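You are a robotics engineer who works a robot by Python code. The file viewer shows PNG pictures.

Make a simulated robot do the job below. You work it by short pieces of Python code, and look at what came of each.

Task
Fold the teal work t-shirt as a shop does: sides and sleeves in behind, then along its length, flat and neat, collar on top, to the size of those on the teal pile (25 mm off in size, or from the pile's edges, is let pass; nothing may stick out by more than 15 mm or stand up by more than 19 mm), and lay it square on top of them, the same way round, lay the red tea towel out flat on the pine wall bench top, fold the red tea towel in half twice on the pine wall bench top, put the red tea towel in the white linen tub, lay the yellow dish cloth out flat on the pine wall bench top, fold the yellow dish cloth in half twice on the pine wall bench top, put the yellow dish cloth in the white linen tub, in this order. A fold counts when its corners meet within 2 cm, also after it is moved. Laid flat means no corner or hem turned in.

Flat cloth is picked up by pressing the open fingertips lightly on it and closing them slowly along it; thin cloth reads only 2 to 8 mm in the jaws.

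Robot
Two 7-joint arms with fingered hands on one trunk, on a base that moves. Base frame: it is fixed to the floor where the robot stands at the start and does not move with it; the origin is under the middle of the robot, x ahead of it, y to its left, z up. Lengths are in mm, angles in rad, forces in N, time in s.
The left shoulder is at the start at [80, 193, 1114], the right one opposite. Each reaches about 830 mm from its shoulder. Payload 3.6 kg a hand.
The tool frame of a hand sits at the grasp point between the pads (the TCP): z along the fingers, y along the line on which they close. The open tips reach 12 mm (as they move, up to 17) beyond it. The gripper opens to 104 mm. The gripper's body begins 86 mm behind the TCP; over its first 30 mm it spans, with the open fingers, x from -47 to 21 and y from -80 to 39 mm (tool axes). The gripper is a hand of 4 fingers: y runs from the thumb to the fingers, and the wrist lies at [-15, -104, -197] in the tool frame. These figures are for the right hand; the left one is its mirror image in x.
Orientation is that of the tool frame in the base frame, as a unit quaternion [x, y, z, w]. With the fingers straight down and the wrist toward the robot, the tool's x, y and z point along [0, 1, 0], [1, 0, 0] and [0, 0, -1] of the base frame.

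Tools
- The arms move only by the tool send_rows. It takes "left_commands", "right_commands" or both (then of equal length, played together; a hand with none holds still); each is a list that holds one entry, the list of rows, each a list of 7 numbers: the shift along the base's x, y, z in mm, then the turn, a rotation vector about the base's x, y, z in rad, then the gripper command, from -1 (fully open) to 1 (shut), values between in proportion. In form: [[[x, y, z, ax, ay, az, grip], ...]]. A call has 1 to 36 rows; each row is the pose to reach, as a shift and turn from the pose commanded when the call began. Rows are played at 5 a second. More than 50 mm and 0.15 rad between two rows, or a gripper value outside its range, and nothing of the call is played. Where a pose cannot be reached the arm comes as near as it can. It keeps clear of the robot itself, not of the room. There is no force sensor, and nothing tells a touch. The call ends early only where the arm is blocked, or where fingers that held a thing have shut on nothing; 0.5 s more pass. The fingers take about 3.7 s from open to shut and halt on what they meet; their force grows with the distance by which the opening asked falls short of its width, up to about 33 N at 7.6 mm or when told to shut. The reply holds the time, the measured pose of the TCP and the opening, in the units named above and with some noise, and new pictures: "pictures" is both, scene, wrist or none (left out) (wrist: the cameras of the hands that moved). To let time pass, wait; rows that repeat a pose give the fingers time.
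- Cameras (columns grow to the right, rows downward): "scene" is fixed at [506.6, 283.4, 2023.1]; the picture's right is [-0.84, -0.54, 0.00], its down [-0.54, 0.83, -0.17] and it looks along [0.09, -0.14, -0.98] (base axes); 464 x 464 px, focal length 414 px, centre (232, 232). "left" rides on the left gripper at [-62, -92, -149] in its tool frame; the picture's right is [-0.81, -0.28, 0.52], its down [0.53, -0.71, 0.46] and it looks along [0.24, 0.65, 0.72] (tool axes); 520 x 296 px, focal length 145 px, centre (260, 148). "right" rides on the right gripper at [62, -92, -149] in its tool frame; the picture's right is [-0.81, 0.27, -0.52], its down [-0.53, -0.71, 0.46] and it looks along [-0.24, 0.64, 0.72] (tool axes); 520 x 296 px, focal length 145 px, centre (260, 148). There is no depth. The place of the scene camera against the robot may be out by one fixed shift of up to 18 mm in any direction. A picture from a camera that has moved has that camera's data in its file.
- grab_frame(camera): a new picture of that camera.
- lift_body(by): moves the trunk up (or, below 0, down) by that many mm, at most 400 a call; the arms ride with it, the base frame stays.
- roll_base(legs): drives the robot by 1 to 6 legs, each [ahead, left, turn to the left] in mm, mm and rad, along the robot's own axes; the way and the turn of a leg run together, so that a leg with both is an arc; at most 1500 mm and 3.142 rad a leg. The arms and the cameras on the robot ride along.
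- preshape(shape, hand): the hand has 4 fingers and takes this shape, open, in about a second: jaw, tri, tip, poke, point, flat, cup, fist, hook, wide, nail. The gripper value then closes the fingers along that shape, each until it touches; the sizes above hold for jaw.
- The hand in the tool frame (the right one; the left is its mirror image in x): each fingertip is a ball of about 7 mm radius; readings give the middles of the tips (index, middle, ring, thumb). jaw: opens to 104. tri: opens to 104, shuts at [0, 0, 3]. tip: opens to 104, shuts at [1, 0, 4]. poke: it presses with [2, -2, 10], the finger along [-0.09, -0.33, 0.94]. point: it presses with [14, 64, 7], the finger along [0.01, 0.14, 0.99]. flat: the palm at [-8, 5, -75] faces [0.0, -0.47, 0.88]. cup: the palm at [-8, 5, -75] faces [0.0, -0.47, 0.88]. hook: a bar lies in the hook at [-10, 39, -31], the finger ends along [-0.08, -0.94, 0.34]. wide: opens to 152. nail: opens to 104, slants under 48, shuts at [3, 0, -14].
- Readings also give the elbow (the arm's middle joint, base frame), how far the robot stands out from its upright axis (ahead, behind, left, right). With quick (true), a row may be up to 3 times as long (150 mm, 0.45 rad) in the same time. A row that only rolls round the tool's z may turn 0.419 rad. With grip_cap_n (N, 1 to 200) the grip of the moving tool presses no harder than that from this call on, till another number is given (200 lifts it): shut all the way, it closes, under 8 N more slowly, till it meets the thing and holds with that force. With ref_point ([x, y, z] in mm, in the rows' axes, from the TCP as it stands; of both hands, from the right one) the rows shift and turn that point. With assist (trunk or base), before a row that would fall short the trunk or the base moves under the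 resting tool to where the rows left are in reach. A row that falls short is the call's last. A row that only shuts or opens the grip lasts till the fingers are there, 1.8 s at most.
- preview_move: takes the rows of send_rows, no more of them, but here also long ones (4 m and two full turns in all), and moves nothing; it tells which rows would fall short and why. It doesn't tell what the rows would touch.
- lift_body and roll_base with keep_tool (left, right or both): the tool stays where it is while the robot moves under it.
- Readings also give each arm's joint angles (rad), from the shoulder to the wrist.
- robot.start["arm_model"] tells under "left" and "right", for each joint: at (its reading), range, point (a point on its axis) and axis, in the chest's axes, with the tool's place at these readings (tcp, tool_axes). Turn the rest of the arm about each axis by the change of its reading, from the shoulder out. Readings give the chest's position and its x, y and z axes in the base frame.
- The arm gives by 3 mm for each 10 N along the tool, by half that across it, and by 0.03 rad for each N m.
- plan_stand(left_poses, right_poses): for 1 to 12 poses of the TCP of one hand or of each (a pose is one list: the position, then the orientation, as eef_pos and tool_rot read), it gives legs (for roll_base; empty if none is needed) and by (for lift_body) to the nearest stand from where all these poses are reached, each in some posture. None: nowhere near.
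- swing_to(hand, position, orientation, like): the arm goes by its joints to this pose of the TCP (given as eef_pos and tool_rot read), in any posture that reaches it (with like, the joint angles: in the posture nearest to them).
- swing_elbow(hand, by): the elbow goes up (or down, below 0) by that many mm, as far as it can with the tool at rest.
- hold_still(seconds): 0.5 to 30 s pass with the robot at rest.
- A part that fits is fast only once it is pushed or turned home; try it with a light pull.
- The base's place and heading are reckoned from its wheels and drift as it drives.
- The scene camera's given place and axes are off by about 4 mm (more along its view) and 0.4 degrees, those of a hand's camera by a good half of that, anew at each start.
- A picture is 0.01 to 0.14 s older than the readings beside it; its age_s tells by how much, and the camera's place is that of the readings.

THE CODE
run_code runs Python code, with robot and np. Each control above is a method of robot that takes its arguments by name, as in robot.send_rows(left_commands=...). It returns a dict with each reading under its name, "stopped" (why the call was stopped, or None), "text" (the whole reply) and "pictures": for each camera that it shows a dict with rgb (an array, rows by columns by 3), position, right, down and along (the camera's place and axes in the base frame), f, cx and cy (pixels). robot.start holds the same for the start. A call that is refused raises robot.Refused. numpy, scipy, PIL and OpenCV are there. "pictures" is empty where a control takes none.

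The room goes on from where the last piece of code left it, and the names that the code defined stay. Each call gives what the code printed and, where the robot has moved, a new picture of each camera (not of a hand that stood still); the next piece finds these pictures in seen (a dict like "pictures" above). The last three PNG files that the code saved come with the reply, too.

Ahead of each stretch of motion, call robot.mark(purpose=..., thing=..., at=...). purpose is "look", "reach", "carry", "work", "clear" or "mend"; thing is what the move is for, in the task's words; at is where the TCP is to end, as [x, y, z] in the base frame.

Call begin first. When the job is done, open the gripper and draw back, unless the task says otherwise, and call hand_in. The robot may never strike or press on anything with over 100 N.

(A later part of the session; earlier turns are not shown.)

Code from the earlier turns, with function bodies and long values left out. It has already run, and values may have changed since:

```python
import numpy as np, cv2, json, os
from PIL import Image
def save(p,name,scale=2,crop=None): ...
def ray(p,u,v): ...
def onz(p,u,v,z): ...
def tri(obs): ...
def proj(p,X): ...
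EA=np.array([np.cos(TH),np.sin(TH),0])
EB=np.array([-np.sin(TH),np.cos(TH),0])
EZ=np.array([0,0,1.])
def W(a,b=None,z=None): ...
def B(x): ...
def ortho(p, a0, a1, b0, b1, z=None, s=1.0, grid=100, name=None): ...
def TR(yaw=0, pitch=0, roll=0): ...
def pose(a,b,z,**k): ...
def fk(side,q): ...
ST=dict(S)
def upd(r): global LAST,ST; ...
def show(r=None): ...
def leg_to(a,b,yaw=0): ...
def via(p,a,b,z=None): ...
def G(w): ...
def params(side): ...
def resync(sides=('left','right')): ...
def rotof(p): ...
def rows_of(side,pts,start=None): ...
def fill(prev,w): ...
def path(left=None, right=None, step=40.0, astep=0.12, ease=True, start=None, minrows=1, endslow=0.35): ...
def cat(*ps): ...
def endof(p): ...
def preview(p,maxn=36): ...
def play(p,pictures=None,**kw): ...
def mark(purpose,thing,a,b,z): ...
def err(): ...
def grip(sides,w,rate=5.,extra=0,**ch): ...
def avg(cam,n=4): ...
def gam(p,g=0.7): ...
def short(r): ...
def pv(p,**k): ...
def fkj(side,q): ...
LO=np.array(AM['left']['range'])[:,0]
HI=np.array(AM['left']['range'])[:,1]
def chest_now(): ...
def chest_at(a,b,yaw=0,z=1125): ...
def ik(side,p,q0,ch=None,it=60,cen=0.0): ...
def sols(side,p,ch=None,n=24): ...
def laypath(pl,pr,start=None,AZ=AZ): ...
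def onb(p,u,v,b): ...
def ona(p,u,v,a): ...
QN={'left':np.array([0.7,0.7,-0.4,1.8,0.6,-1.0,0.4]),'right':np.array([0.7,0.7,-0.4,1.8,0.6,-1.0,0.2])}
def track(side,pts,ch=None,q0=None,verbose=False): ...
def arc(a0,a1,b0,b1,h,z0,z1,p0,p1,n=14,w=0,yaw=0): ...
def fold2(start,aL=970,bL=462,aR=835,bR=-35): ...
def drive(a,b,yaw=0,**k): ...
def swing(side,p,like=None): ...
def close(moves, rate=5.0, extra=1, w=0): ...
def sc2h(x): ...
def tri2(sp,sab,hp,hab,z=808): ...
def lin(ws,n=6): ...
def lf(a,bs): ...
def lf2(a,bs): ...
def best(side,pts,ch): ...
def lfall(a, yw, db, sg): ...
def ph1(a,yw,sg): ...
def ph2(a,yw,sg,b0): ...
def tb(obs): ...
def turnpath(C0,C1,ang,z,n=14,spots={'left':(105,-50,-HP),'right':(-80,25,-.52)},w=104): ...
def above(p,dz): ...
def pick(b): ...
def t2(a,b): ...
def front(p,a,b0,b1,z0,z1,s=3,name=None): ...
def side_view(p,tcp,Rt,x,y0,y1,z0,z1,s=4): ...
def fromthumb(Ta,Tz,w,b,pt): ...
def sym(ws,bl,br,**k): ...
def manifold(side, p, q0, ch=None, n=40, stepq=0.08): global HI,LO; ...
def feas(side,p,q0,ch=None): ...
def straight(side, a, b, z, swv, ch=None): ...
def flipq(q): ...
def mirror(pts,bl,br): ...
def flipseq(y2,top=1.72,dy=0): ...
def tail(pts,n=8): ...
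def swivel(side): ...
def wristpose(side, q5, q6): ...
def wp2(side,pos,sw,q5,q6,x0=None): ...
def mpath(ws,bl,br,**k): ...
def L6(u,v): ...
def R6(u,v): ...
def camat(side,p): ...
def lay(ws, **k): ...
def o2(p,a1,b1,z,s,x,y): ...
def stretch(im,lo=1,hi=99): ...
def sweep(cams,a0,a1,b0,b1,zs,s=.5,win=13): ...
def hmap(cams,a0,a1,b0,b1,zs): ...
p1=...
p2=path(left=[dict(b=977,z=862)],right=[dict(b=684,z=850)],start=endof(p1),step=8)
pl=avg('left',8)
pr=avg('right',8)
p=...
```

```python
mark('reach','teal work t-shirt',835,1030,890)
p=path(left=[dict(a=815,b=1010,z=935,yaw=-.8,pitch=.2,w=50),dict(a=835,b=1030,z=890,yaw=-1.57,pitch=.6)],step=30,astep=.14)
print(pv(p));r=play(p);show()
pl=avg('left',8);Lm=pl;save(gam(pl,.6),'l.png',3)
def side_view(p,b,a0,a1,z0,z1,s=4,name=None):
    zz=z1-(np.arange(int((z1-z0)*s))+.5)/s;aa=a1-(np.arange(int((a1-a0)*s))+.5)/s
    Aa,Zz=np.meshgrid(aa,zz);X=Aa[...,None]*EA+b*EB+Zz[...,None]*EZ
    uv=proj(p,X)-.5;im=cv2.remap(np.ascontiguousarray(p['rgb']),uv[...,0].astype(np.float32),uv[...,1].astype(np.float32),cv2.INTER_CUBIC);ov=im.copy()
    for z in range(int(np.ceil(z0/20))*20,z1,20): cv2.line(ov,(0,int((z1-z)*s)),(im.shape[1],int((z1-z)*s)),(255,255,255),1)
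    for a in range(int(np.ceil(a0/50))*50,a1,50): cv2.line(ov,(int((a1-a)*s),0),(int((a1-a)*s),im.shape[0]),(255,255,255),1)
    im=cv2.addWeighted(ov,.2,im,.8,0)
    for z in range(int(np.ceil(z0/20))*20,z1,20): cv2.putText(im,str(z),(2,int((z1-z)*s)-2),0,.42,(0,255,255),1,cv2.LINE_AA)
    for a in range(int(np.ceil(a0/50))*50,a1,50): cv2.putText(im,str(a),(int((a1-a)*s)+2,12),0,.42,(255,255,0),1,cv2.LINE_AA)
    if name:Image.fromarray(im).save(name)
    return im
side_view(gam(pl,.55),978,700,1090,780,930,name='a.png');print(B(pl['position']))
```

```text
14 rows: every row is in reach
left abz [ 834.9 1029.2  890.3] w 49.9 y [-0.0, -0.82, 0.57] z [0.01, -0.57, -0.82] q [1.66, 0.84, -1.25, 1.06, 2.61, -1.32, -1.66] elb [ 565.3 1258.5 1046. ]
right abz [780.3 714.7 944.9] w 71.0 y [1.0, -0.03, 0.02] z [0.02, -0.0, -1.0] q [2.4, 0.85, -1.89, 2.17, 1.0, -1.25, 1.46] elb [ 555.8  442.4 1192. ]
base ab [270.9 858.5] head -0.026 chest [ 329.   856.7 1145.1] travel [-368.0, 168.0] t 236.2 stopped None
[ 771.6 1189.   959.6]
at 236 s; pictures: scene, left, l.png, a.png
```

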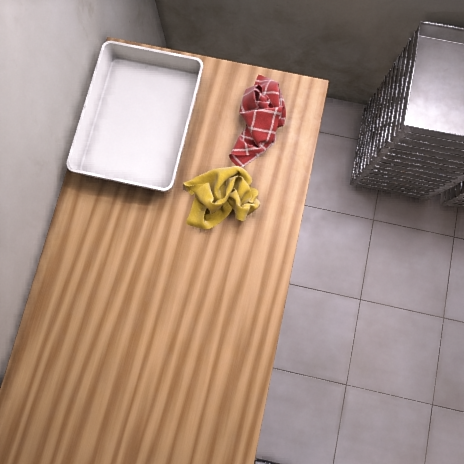

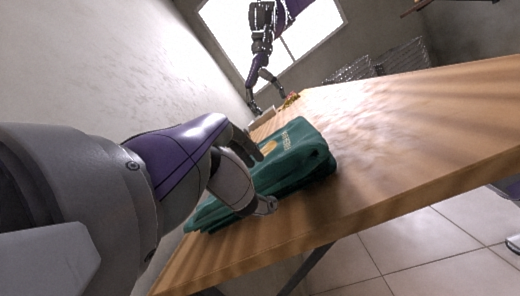

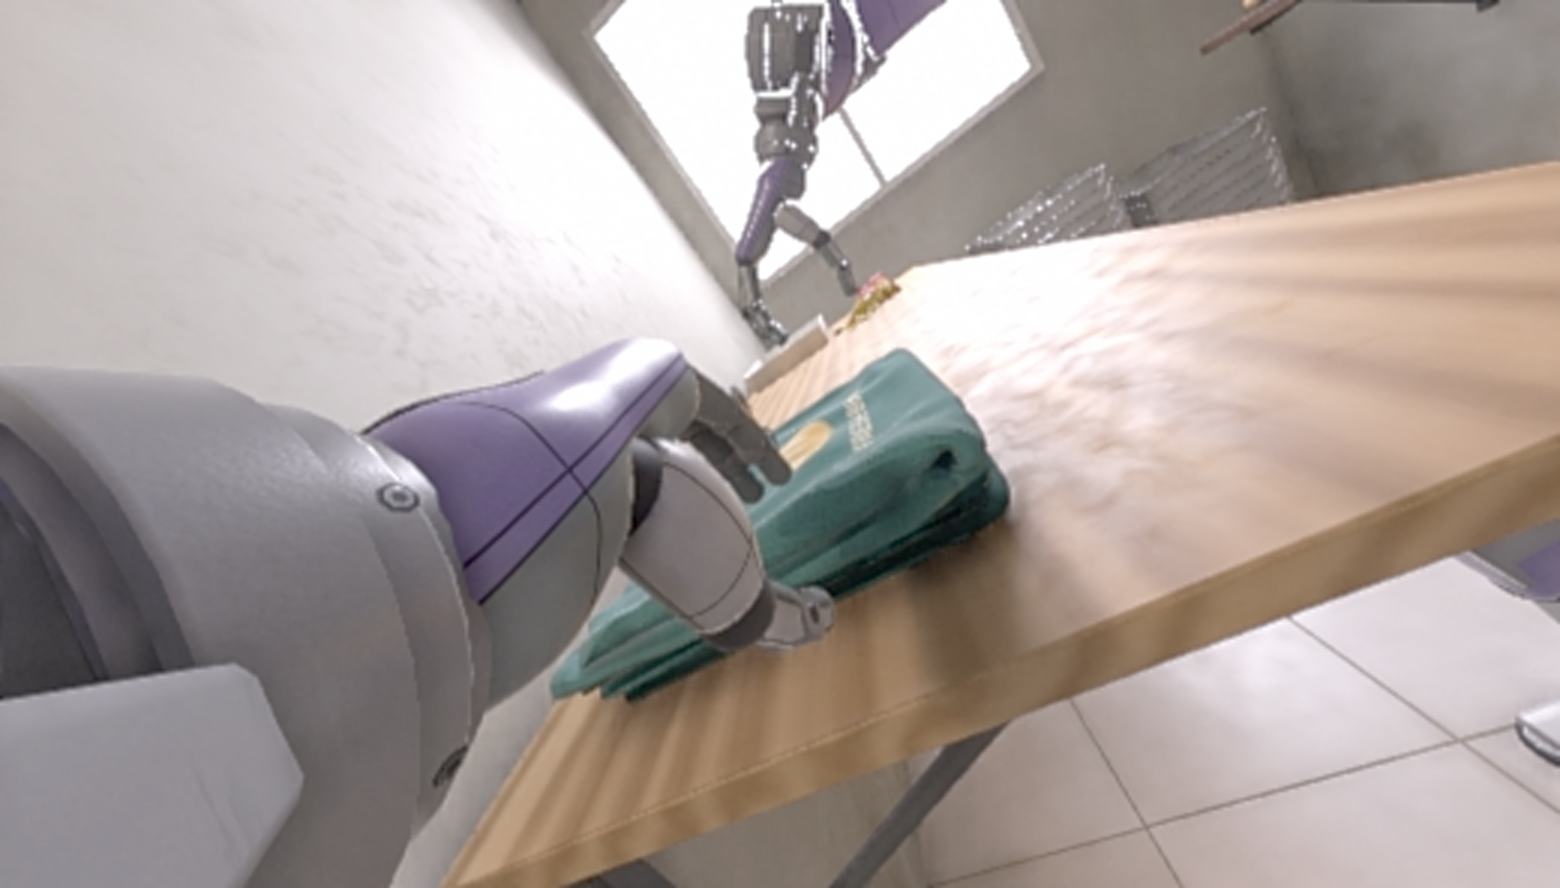

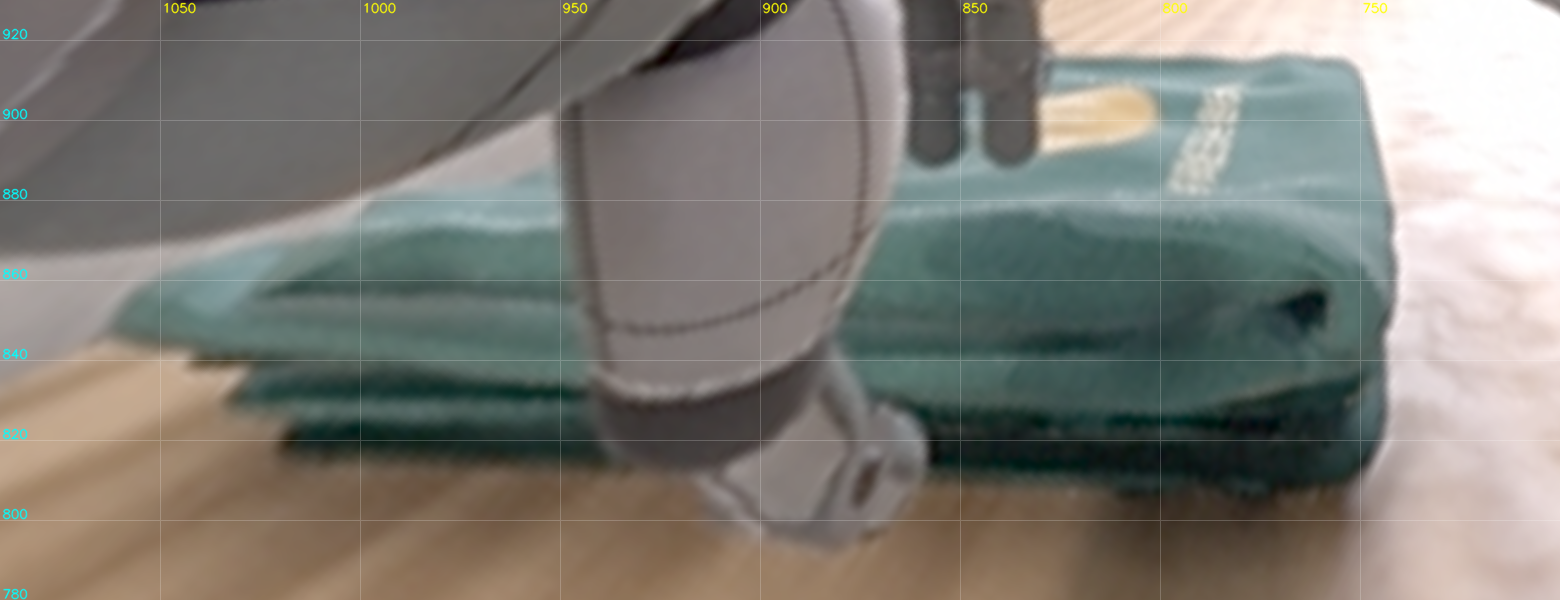

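```python
mark('work','teal work t-shirt',815,972,852)
p=path(left=[dict(a=818,b=990,z=900,yaw=-1.596,pitch=.3,w=24),dict(a=815,b=977,z=880,pitch=.2,w=20),dict(b=972,z=852)],step=14)
print(pv(p));r=play(p);err()
pl=avg('left',6);pr=avg('right',6);save(gam(pl,.55),'l.png',5,crop=(170,70,420,260))
side_view(gam(pl,.55),978,700,1090,780,930,name='a.png')
ortho(gam(pr),680,1120,660,1040,z=855,s=2,grid=50,name='b.png');print(B(pl['position']))
```

```text
9 rows: every row is in reach
left cmd [815. 972. 852.] [-1.6, 0.2, 0.0] err [-0.  -1.9  3.9] [-0.003, 0.008, 0.003] w 16.9 tips [[-5.7, 12.7, 2.3], [11.2, 12.4, 2.7], [27.7, 11.4, 0.6], [-1.1, -9.4, 1.9]]
right cmd [780. 715. 945.] [-0.03, 0.01, 0.0] err [-0.3 -0.5  0.2] [0.001, 0.001, -0.004] w 71.0 tips [[6.1, 42.6, 2.8], [-11.2, 42.2, 3.5], [-28.0, 43.4, -0.1], [0.3, -43.3, 3.3]]
[ 755.1 1091.8  982.5]
at 239 s; pictures: scene, left, l.png, a.png, b.png
```

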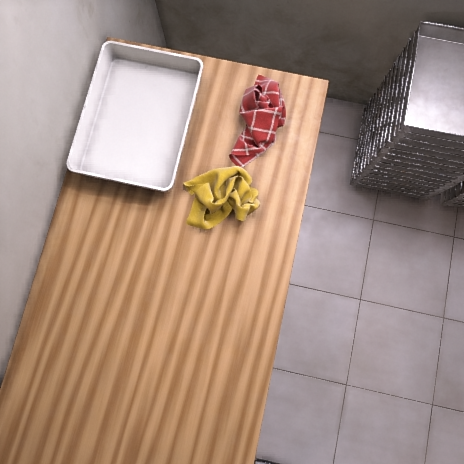

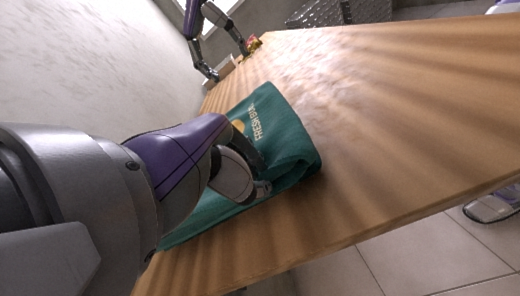

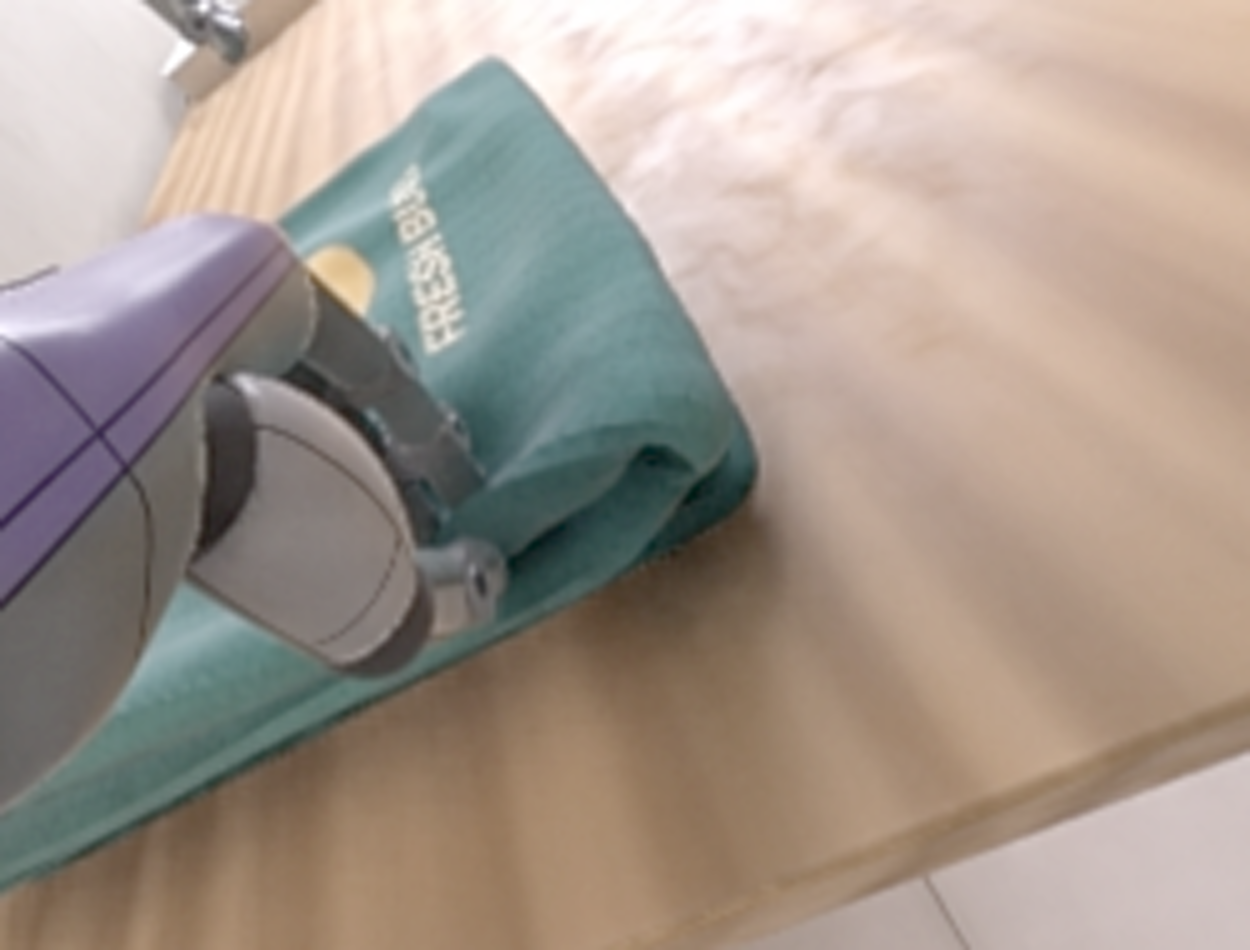

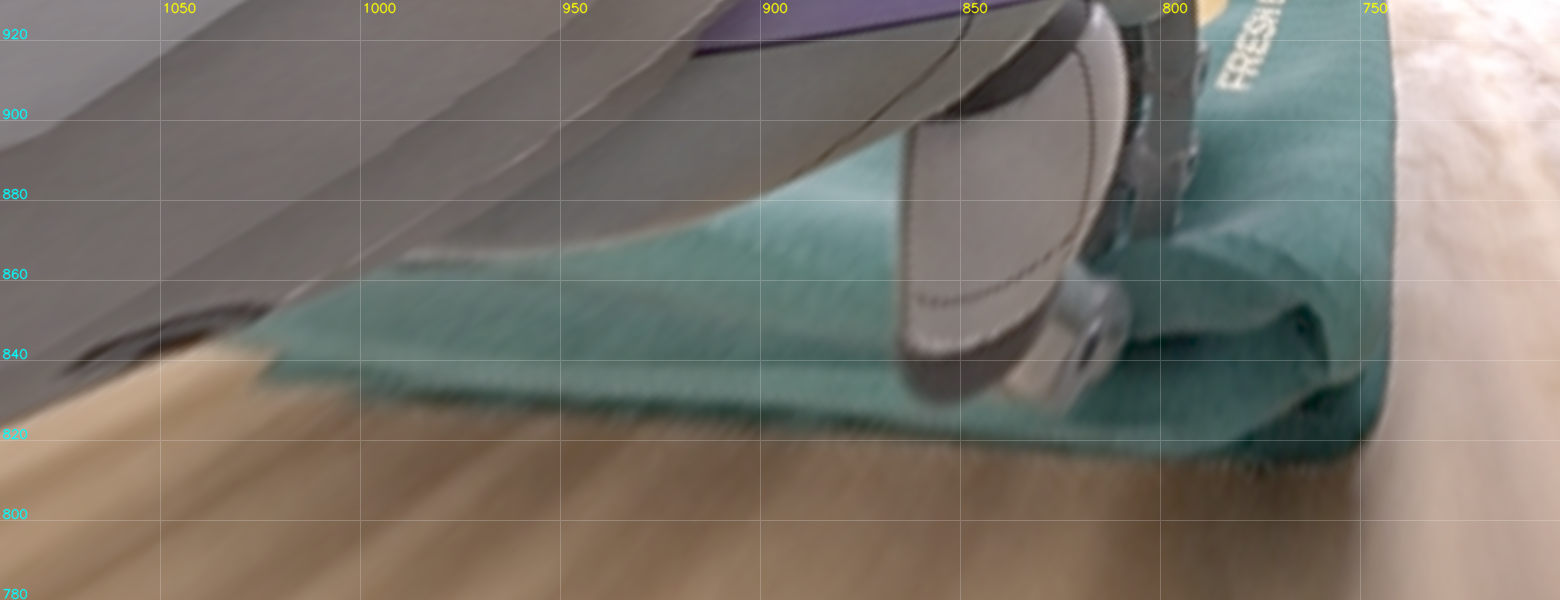

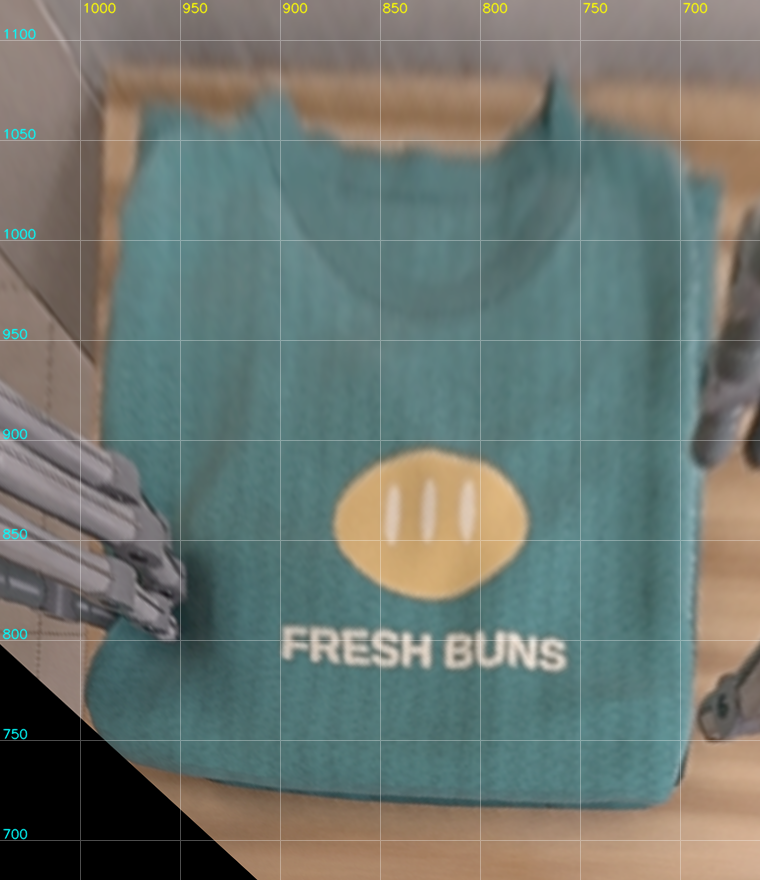

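```python
mark('clear','teal work t-shirt',785,960,945)
p=path(left=[dict(z=862,b=974,w=30),dict(z=895,b=980,w=40),dict(a=800,b=975,z=935,yaw=-.8,pitch=.1),dict(a=785,b=960,z=945,yaw=-.03,pitch=.015)],step=24,astep=.14)
print(pv(p));r=play(p);show()
pl=avg('left',8);pr=avg('right',8);Ln,Rn=pl,pr
Image.fromarray(np.hstack([ortho(gam(c),680,1120,660,1040,z=855,s=2,grid=50) for c in(pl,pr)])).save('pile.png')
hmap([pl,pr],700,1010,670,1000,np.arange(840,890,1.));print(B(pl['position']),B(pr['position']))
```

```text
15 rows: every row is in reach
left abz [784.7 959.4 944.9] w 38.2 y [1.0, -0.03, 0.02] z [0.02, 0.0, -1.0] q [2.17, 0.82, -1.63, 2.16, 0.94, -1.4, 1.4] elb [ 588.4 1251.9 1150. ]
right abz [780.  714.7 944.9] w 71.0 y [1.0, -0.03, 0.02] z [0.02, -0.0, -1.0] q [2.39, 0.85, -1.9, 2.17, 1.0, -1.24, 1.46] elb [ 555.8  442.4 1192. ]
base ab [270.9 858.5] head -0.026 chest [ 328.5  856.8 1146.5] travel [-368.0, 168.0] t 243.1 stopped None
   b  990  970  950  930  910  890  870  850  830  810  790  770  750  730  710  690
1000    .  858  862  856  854  850  845  865  845  845  847  854  854  852  857  885
 980    .    .  861  858  856  852  847  845  847  850  852  856  854  852  852  860
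 960  840  888  864  859  857  851  849  850  850  850  850  852  853  852  861  859
 940  843  886  864  859  858  854  853  853  851  850  851  852  854  852  862  861
 920    .  888  863  858  860  856  856  856  873  849  852  853  855  855  864    .
 900    .    .  863  860  861  858  856  854  852  847  848  854  852  853  863    .
 880  855  840  863  861  862  860  856  858  857  858  854  852  854  855  857  855
 860  862  865  864  862  860  859  859  856  857  859  858  857  855  853  860  858
 840  865  866  865  864  860  859  859  856  889  889  861  859  854  852  858  856
 820  866  867  865  866  861  857  840  856  854  860  864    .  854  853  858  858
 800  872    .  864  865  860  856  855  855  854  856  858  855  853  854  861  862
 780    .    .  868  865  860  856  883  880  889  886  859  857  856  858  859  853
 760    .    .  868  864  861  857  855  854  855  857  859  861  861  861  861    .
 740    .  879  840  840  860  859  858  857  857  859  861  861  860  860    .    .
 720    .    .  840  841  853  848  840  843  840  858  840  840  840    .    .    .
[ 687.1  899.7 1091.3] [ 686.9  778.1 1092.4]
at 243 s; pictures: scene, left, pile.png
```

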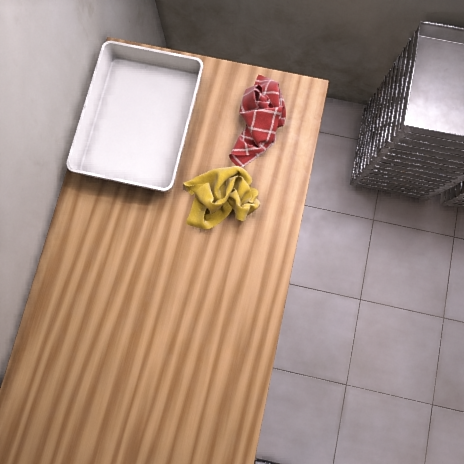

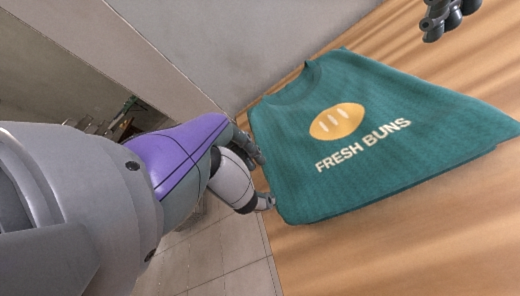

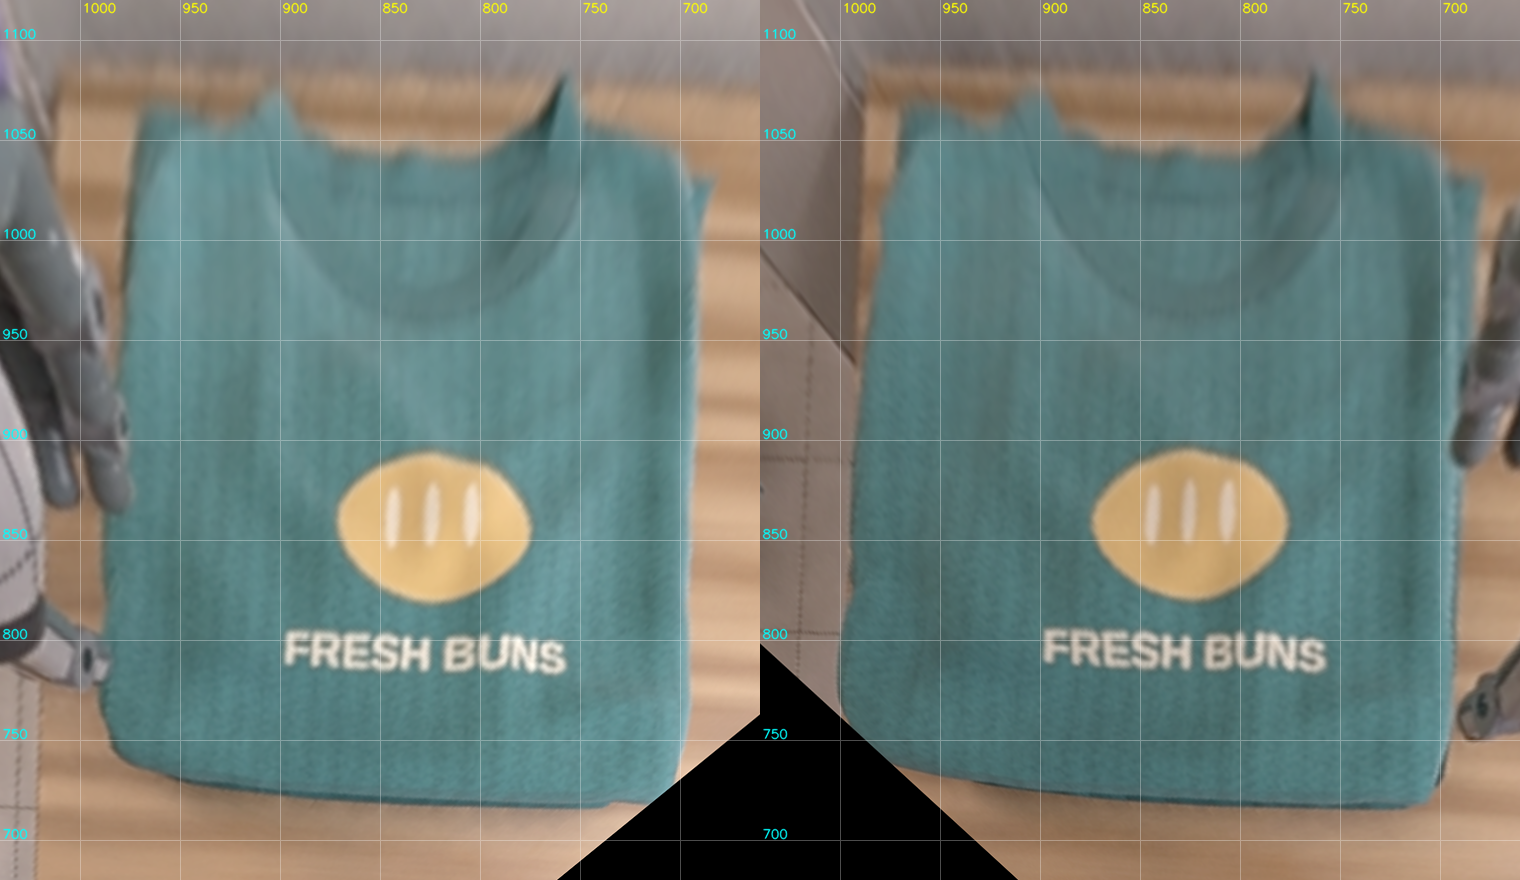

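```python
def layb(ts,ac=610,sep=220,yl=-1.57,yr=-.8,pt=.1):
    L_=[(ac+sep/2,b,z,yl,pt,0,0) for b,z in ts];R_=[(ac-sep/2,b,z,yr,pt,0,0) for b,z in ts];return lin(L_,3),lin(R_,3)
def armpts(side,q,ch):
    c,C=ch;x,RR,P,J=fkj(side,q);P=[B(C@u+c) for u in(P[1],P[3],P[5],x)]
    return np.vstack([np.linspace(P[i],P[i+1],8) for i in range(3)])
def both(Lp,Rp,ch,ql=None,qr=None):
    ql=QN['left'] if ql is None else ql;qr=QN['right'] if qr is None else qr;E=[0,0];M=[9,9];D=1e9;q0=None
    for i,(l,r_) in enumerate(zip(Lp,Rp)):
        ql,e1,_=ik('left',l,ql,ch,it=40 if i==0 else 16,cen=.25);qr,e2,_=ik('right',r_,qr,ch,it=40 if i==0 else 16,cen=.25)
        if q0 is None:q0=(ql,qr)
        E=[max(E[0],e1),max(E[1],e2)];M=[min(M[0],np.minimum(ql-LO,HI-ql).min()),min(M[1],np.minimum(qr-LO,HI-qr).min())]
        D=min(D,np.linalg.norm(armpts('left',ql,ch)[8:,None]-armpts('right',qr,ch)[None,8:],axis=2).min())
    return 'err',np.round(E).tolist(),'marg',np.round(M,2).tolist(),'gap',round(D),[np.round(q,1).tolist() for q in(*q0,ql,qr)]
ts=[(665,1190),(640,1145),(330,830)]
for st in [(130,560,0),(150,600,-.3),(150,700,-.5),(160,760,-.7),(200,760,-.7),(200,720,-.7),(230,780,-.85)]:
    print(st,*both(*layb(ts),chest_at(*st,1145)))
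```

```text
(130, 560, 0) err [38.0, 460.0] marg [0.0, 0.0] gap 195 [[2.3, 0.3, -0.8, 0.7, 1.8, -1.9, -0.9], [2.1, -0.4, -0.3, 1.4, -2.1, -2.0, -0.3], [1.8, -0.4, -1.0, 0.2, 1.5, -1.1, -1.2], [0.4, -0.1, -0.1, 2.5, -0.7, -1.8, 0.5]]
(150, 600, -0.3) err [0.0, 575.0] marg [0.21, 0.0] gap 217 [[2.2, 0.8, -0.8, 1.3, 1.9, -1.8, -0.6], [2.3, -0.4, -0.2, 1.2, -2.3, -2.0, -0.8], [1.6, 0.1, -1.0, 0.9, 1.4, -1.0, -0.7], [0.5, -0.1, -0.3, 2.4, -0.6, -1.8, 0.5]]
(150, 700, -0.5) err [0.0, 0.0] marg [0.29, 0.0] gap 220 [[2.2, 0.9, -0.8, 1.4, 1.9, -1.7, -0.4], [2.9, -0.2, -1.3, 1.7, 1.7, -2.0, 2.1], [1.7, 0.1, -1.0, 0.7, 1.3, -1.0, -0.7], [1.7, 0.9, -1.6, 2.2, 0.5, -1.6, 1.7]]
(160, 760, -0.7) err [0.0, 0.0] marg [0.31, 0.1] gap 220 [[2.1, 1.1, -0.7, 1.6, 1.8, -1.7, -0.2], [2.9, -0.1, -1.3, 1.7, 1.7, -1.9, 2.0], [1.7, 0.2, -1.0, 0.8, 1.3, -0.9, -0.5], [1.7, 0.7, -1.5, 2.0, 0.5, -1.4, 1.5]]
(200, 760, -0.7) err [0.0, 0.0] marg [0.34, 0.05] gap 220 [[2.1, 1.1, -0.7, 1.7, 1.9, -1.7, -0.1], [2.9, -0.1, -1.2, 1.9, 1.8, -1.9, 2.0], [1.6, 0.3, -1.0, 1.0, 1.2, -0.9, -0.3], [1.7, 0.9, -1.5, 2.2, 0.5, -1.4, 1.5]]
(200, 720, -0.7) err [0.0, 0.0] marg [0.3, 0.01] gap 220 [[2.1, 1.2, -0.6, 1.8, 1.9, -1.7, -0.2], [3.0, -0.2, -1.2, 1.8, 1.8, -1.9, 2.1], [1.6, 0.4, -1.0, 1.3, 1.2, -1.0, -0.3], [1.7, 0.8, -1.6, 2.2, 0.4, -1.5, 1.6]]
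(230, 780, -0.85) err [0.0, 0.0] marg [0.33, 0.05] gap 220 [[2.0, 1.3, -0.6, 1.9, 1.9, -1.7, 0.0], [2.9, -0.1, -1.2, 1.9, 1.8, -1.9, 2.0], [1.6, 0.5, -1.0, 1.3, 1.1, -0.9, -0.1], [1.7, 0.8, -1.5, 2.1, 0.5, -1.3, 1.4]]
at 243 s; pictures: none, as the robot has not moved
```

```python
def layb(ac=650,sep=220,yl=-1.5,yr=-.6,p0=.45,p1=.1,b0=645,b1=312):
    ts=[(b0+15,1185,p0),(b0-10,1145,p0),(b1,830,p1)]
    return lin([(ac+sep/2,b,z,yl,pt,0,0) for b,z,pt in ts],3),lin([(ac-sep/2,b,z,yr,pt,0,0) for b,z,pt in ts],3)
for cz in (1145,1200):
  for st in [(150,700,-.5),(160,760,-.6),(160,760,-.75),(120,760,-.6),(180,820,-.8)]:
    for yr in(-.6,-.9):
        print(cz,st,yr,*both(*layb(yr=yr),chest_at(*st,cz)))
```

```text
1145 (150, 700, -0.5) -0.6 err [22.0, 302.0] marg [0.34, 0.0] gap 198 [[1.8, 1.0, -0.5, 1.5, 1.9, -1.5, -0.5], [1.6, -0.4, -0.8, 1.9, -1.2, -2.0, -0.1], [1.7, -0.1, -0.9, 0.4, 1.3, -0.9, -0.8], [0.8, 0.2, -0.2, 2.1, -0.0, -1.6, 0.4]]
1145 (150, 700, -0.5) -0.9 err [22.0, 333.0] marg [0.34, 0.0] gap 198 [[1.8, 1.0, -0.5, 1.5, 1.9, -1.5, -0.5], [1.6, -0.4, -0.8, 1.7, -1.5, -2.0, 0.0], [1.7, -0.1, -0.9, 0.4, 1.3, -0.9, -0.8], [0.8, 0.0, -0.3, 2.1, -0.4, -1.7, 0.5]]
1145 (160, 760, -0.6) -0.6 err [44.0, 274.0] marg [0.36, 0.0] gap 184 [[1.8, 1.0, -0.5, 1.6, 1.8, -1.4, -0.4], [1.6, -0.4, -0.8, 2.0, -1.1, -2.0, -0.1], [1.7, -0.0, -1.0, 0.4, 1.3, -0.9, -0.7], [0.9, 0.3, -0.3, 2.0, 0.1, -1.5, 0.4]]
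1145 (160, 760, -0.6) -0.9 err [44.0, 303.0] marg [0.36, 0.0] gap 184 [[1.8, 1.0, -0.5, 1.6, 1.8, -1.4, -0.4], [1.6, -0.4, -0.8, 1.8, -1.4, -2.0, -0.0], [1.7, -0.0, -1.0, 0.4, 1.3, -0.9, -0.7], [0.9, 0.1, -0.3, 1.9, -0.2, -1.6, 0.5]]
1145 (160, 760, -0.75) -0.6 err [0.0, 0.0] marg [0.37, 0.09] gap 220 [[1.6, 1.2, -0.3, 1.6, 1.9, -1.4, -0.4], [2.7, -0.2, -1.3, 1.9, 1.2, -1.9, 1.9], [1.8, 0.1, -0.8, 0.4, 1.2, -0.9, -0.7], [1.7, 0.6, -1.4, 1.8, 0.6, -1.2, 1.1]]
1145 (160, 760, -0.75) -0.9 err [0.0, 338.0] marg [0.37, 0.0] gap 220 [[1.6, 1.2, -0.3, 1.6, 1.9, -1.4, -0.4], [1.6, -0.4, -0.9, 1.8, -1.3, -2.0, -0.0], [1.8, 0.1, -0.8, 0.4, 1.2, -0.9, -0.7], [1.0, 0.1, -0.5, 1.8, -0.2, -1.6, 0.6]]
1145 (120, 760, -0.6) -0.6 err [89.0, 12.0] marg [0.06, 0.0] gap 161 [[1.9, 0.9, -0.5, 1.3, 1.8, -1.5, -0.5], [2.6, -0.1, -1.3, 1.9, 1.1, -2.0, 1.8], [1.8, -0.1, -0.9, 0.1, 1.4, -0.9, -1.0], [1.7, 0.7, -1.4, 1.8, 0.6, -1.2, 1.2]]
1145 (120, 760, -0.6) -0.9 err [89.0, 270.0] marg [0.06, 0.0] gap 161 [[1.9, 0.9, -0.5, 1.3, 1.8, -1.5, -0.5], [1.6, -0.4, -0.7, 1.7, -1.2, -2.0, 0.2], [1.8, -0.1, -0.9, 0.1, 1.4, -0.9, -1.0], [1.0, 0.1, -0.3, 1.8, -0.2, -1.6, 0.6]]
1145 (180, 820, -0.8) -0.6 err [27.0, 0.0] marg [0.44, 0.15] gap 193 [[1.7, 1.2, -0.4, 1.7, 1.8, -1.3, -0.2], [2.7, -0.0, -1.3, 2.1, 1.2, -1.9, 1.8], [1.7, 0.1, -0.9, 0.5, 1.3, -0.9, -0.6], [1.7, 0.7, -1.3, 1.7, 0.6, -1.1, 1.0]]
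1145 (180, 820, -0.8) -0.9 err [27.0, 295.0] marg [0.44, 0.0] gap 193 [[1.7, 1.2, -0.4, 1.7, 1.8, -1.3, -0.2], [1.6, -0.4, -0.8, 1.9, -1.2, -2.0, -0.1], [1.7, 0.1, -0.9, 0.5, 1.3, -0.9, -0.6], [1.1, 0.1, -0.4, 1.7, -0.0, -1.5, 0.5]]
1200 (150, 700, -0.5) -0.6 err [64.0, 199.0] marg [0.33, 0.0] gap 164 [[1.6, 1.0, -0.4, 1.5, 1.8, -1.4, -0.6], [1.2, -0.4, -1.0, 2.0, -1.1, -2.0, 0.2], [1.6, -0.1, -1.0, 0.4, 1.3, -0.9, -0.8], [0.7, 0.3, -0.3, 2.0, -0.0, -1.4, 0.5]]
1200 (150, 700, -0.5) -0.9 err [64.0, 246.0] marg [0.33, 0.0] gap 164 [[1.6, 1.0, -0.4, 1.5, 1.8, -1.4, -0.6], [1.2, -0.4, -1.0, 1.8, -1.4, -2.0, 0.3], [1.6, -0.1, -1.0, 0.4, 1.3, -0.9, -0.8], [0.7, 0.1, -0.3, 1.9, -0.3, -1.5, 0.7]]
1200 (160, 760, -0.6) -0.6 err [85.0, 168.0] marg [0.35, 0.0] gap 151 [[1.5, 1.0, -0.4, 1.6, 1.8, -1.3, -0.4], [1.2, -0.4, -0.9, 2.1, -1.0, -2.0, 0.2], [1.6, -0.1, -1.0, 0.4, 1.3, -0.8, -0.7], [0.8, 0.3, -0.4, 1.8, 0.1, -1.3, 0.4]]
1200 (160, 760, -0.6) -0.9 err [85.0, 212.0] marg [0.35, 0.0] gap 151 [[1.5, 1.0, -0.4, 1.6, 1.8, -1.3, -0.4], [1.2, -0.4, -0.9, 1.9, -1.3, -2.0, 0.2], [1.6, -0.1, -1.0, 0.4, 1.3, -0.8, -0.7], [0.8, 0.2, -0.3, 1.8, -0.2, -1.4, 0.6]]
1200 (160, 760, -0.75) -0.6 err [40.0, 170.0] marg [0.4, 0.0] gap 183 [[1.2, 1.2, -0.1, 1.7, 1.9, -1.3, -0.4], [1.2, -0.4, -1.0, 2.1, -0.8, -2.0, 0.3], [1.6, 0.1, -0.9, 0.4, 1.3, -0.8, -0.8], [1.0, 0.3, -0.6, 1.7, 0.2, -1.3, 0.5]]
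1200 (160, 760, -0.75) -0.9 err [40.0, 239.0] marg [0.4, 0.0] gap 183 [[1.2, 1.2, -0.1, 1.7, 1.9, -1.3, -0.4], [1.1, -0.4, -1.0, 1.9, -1.2, -2.0, 0.2], [1.6, 0.1, -0.9, 0.4, 1.3, -0.8, -0.8], [0.9, 0.1, -0.5, 1.6, -0.1, -1.4, 0.7]]
1200 (120, 760, -0.6) -0.6 err [119.0, 125.0] marg [0.0, 0.0] gap 132 [[1.6, 0.9, -0.4, 1.4, 1.8, -1.4, -0.6], [1.3, -0.4, -0.9, 2.0, -0.7, -2.0, 0.4], [1.7, -0.2, -0.8, 0.0, 1.4, -0.8, -1.1], [0.9, 0.3, -0.5, 1.7, 0.2, -1.3, 0.5]]
1200 (120, 760, -0.6) -0.9 err [119.0, 196.0] marg [0.0, 0.0] gap 132 [[1.6, 0.9, -0.4, 1.4, 1.8, -1.4, -0.6], [1.3, -0.4, -0.9, 1.8, -1.1, -2.0, 0.4], [1.7, -0.2, -0.8, 0.0, 1.4, -0.8, -1.1], [0.9, 0.1, -0.4, 1.6, -0.2, -1.4, 0.7]]
1200 (180, 820, -0.8) -0.6 err [73.0, 0.0] marg [0.4, 0.04] gap 164 [[1.3, 1.2, -0.2, 1.8, 1.8, -1.2, -0.3], [2.4, -0.1, -1.3, 2.1, 1.0, -2.0, 1.8], [1.6, 0.1, -1.0, 0.4, 1.3, -0.8, -0.6], [1.5, 0.6, -1.4, 1.5, 0.6, -0.9, 0.9]]
1200 (180, 820, -0.8) -0.9 err [73.0, 193.0] marg [0.4, 0.0] gap 164 [[1.3, 1.2, -0.2, 1.8, 1.8, -1.2, -0.3], [1.2, -0.4, -1.0, 2.0, -1.1, -2.0, 0.2], [1.6, 0.1, -1.0, 0.4, 1.3, -0.8, -0.6], [1.0, 0.2, -0.5, 1.5, -0.0, -1.3, 0.6]]
at 243 s; pictures: none, as the robot has not moved
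```

```python
mark('mend','teal work t-shirt',764,945,855)
p1=path(left=[dict(a=766,b=947,z=900,w=44),dict(a=764,b=945,z=872),dict(z=855)],right=[dict(a=757,b=728,z=900,yaw=.5,w=44),dict(a=754,b=730,z=872,yaw=.55),dict(z=855)],step=22)
print(pv(p1));r=play(p1);err()
p=close({'left':dict(z=856),'right':dict(z=856)},rate=5,extra=2,w=0)
r=play(p,grip_cap_n=20);err()
p=path(left=[dict(z=900,a=768,pitch=.08)],right=[dict(z=900,a=758,pitch=.08)],step=12);r=play(p);err()
pl=avg('left');pr=avg('right');save(gam(pl),'l.png',3);save(gam(pr),'r.png',3)
```

```text
9 rows: every row is in reach
left cmd [764. 945. 855.] [-0.03, 0.02, 0.0] err [ 0.1 -1.   3.7] [0.001, 0.015, -0.003] w 42.9 tips [[-5.3, 29.5, 3.1], [10.9, 27.7, 2.8], [28.3, 30.3, -0.5], [0.1, -29.1, 2.5]]
right cmd [754. 730. 855.] [0.55, 0.01, 0.0] err [0.1 0.3 2.3] [-0.002, 0.007, -0.004] w 43.7 tips [[5.6, 28.9, 4.0], [-11.3, 29.4, 3.1], [-28.8, 29.5, 1.1], [-0.2, -30.5, 3.1]]
left cmd [764. 945. 856.] [-0.03, 0.02, 0.0] err [ 1.5 -0.8  2.9] [0.0, 0.013, 0.0] w 12.2 tips [[-6.4, 14.5, 4.1], [10.8, 12.8, 3.3], [28.5, 9.3, 1.1], [-1.7, -5.0, -0.2]]
right cmd [754. 730. 856.] [0.55, 0.01, 0.0] err [0.8 1.  1.7] [-0.002, 0.007, -0.004] w 9.6 tips [[6.2, 11.6, 3.9], [-11.0, 11.8, 3.4], [-26.8, 9.1, 1.0], [1.9, -2.9, 0.3]]
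left cmd [768. 945. 900.] [-0.03, 0.08, 0.0] err [-0.1 -0.2  0.2] [0.001, 0.001, 0.001] w 9.4 tips [[-5.1, 12.9, 4.0], [11.1, 10.7, 2.8], [28.3, 7.7, 0.6], [-0.2, -5.3, -0.2]]
right cmd [758. 730. 900.] [0.55, 0.08, 0.0] err [0.6 0.2 0.1] [0.002, 0.0, -0.002] w 9.1 tips [[4.6, 12.1, 4.1], [-11.3, 10.8, 3.2], [-27.2, 7.7, 1.5], [1.9, -2.9, 0.3]]
at 250 s; pictures: scene, right, left, l.png, r.png
```

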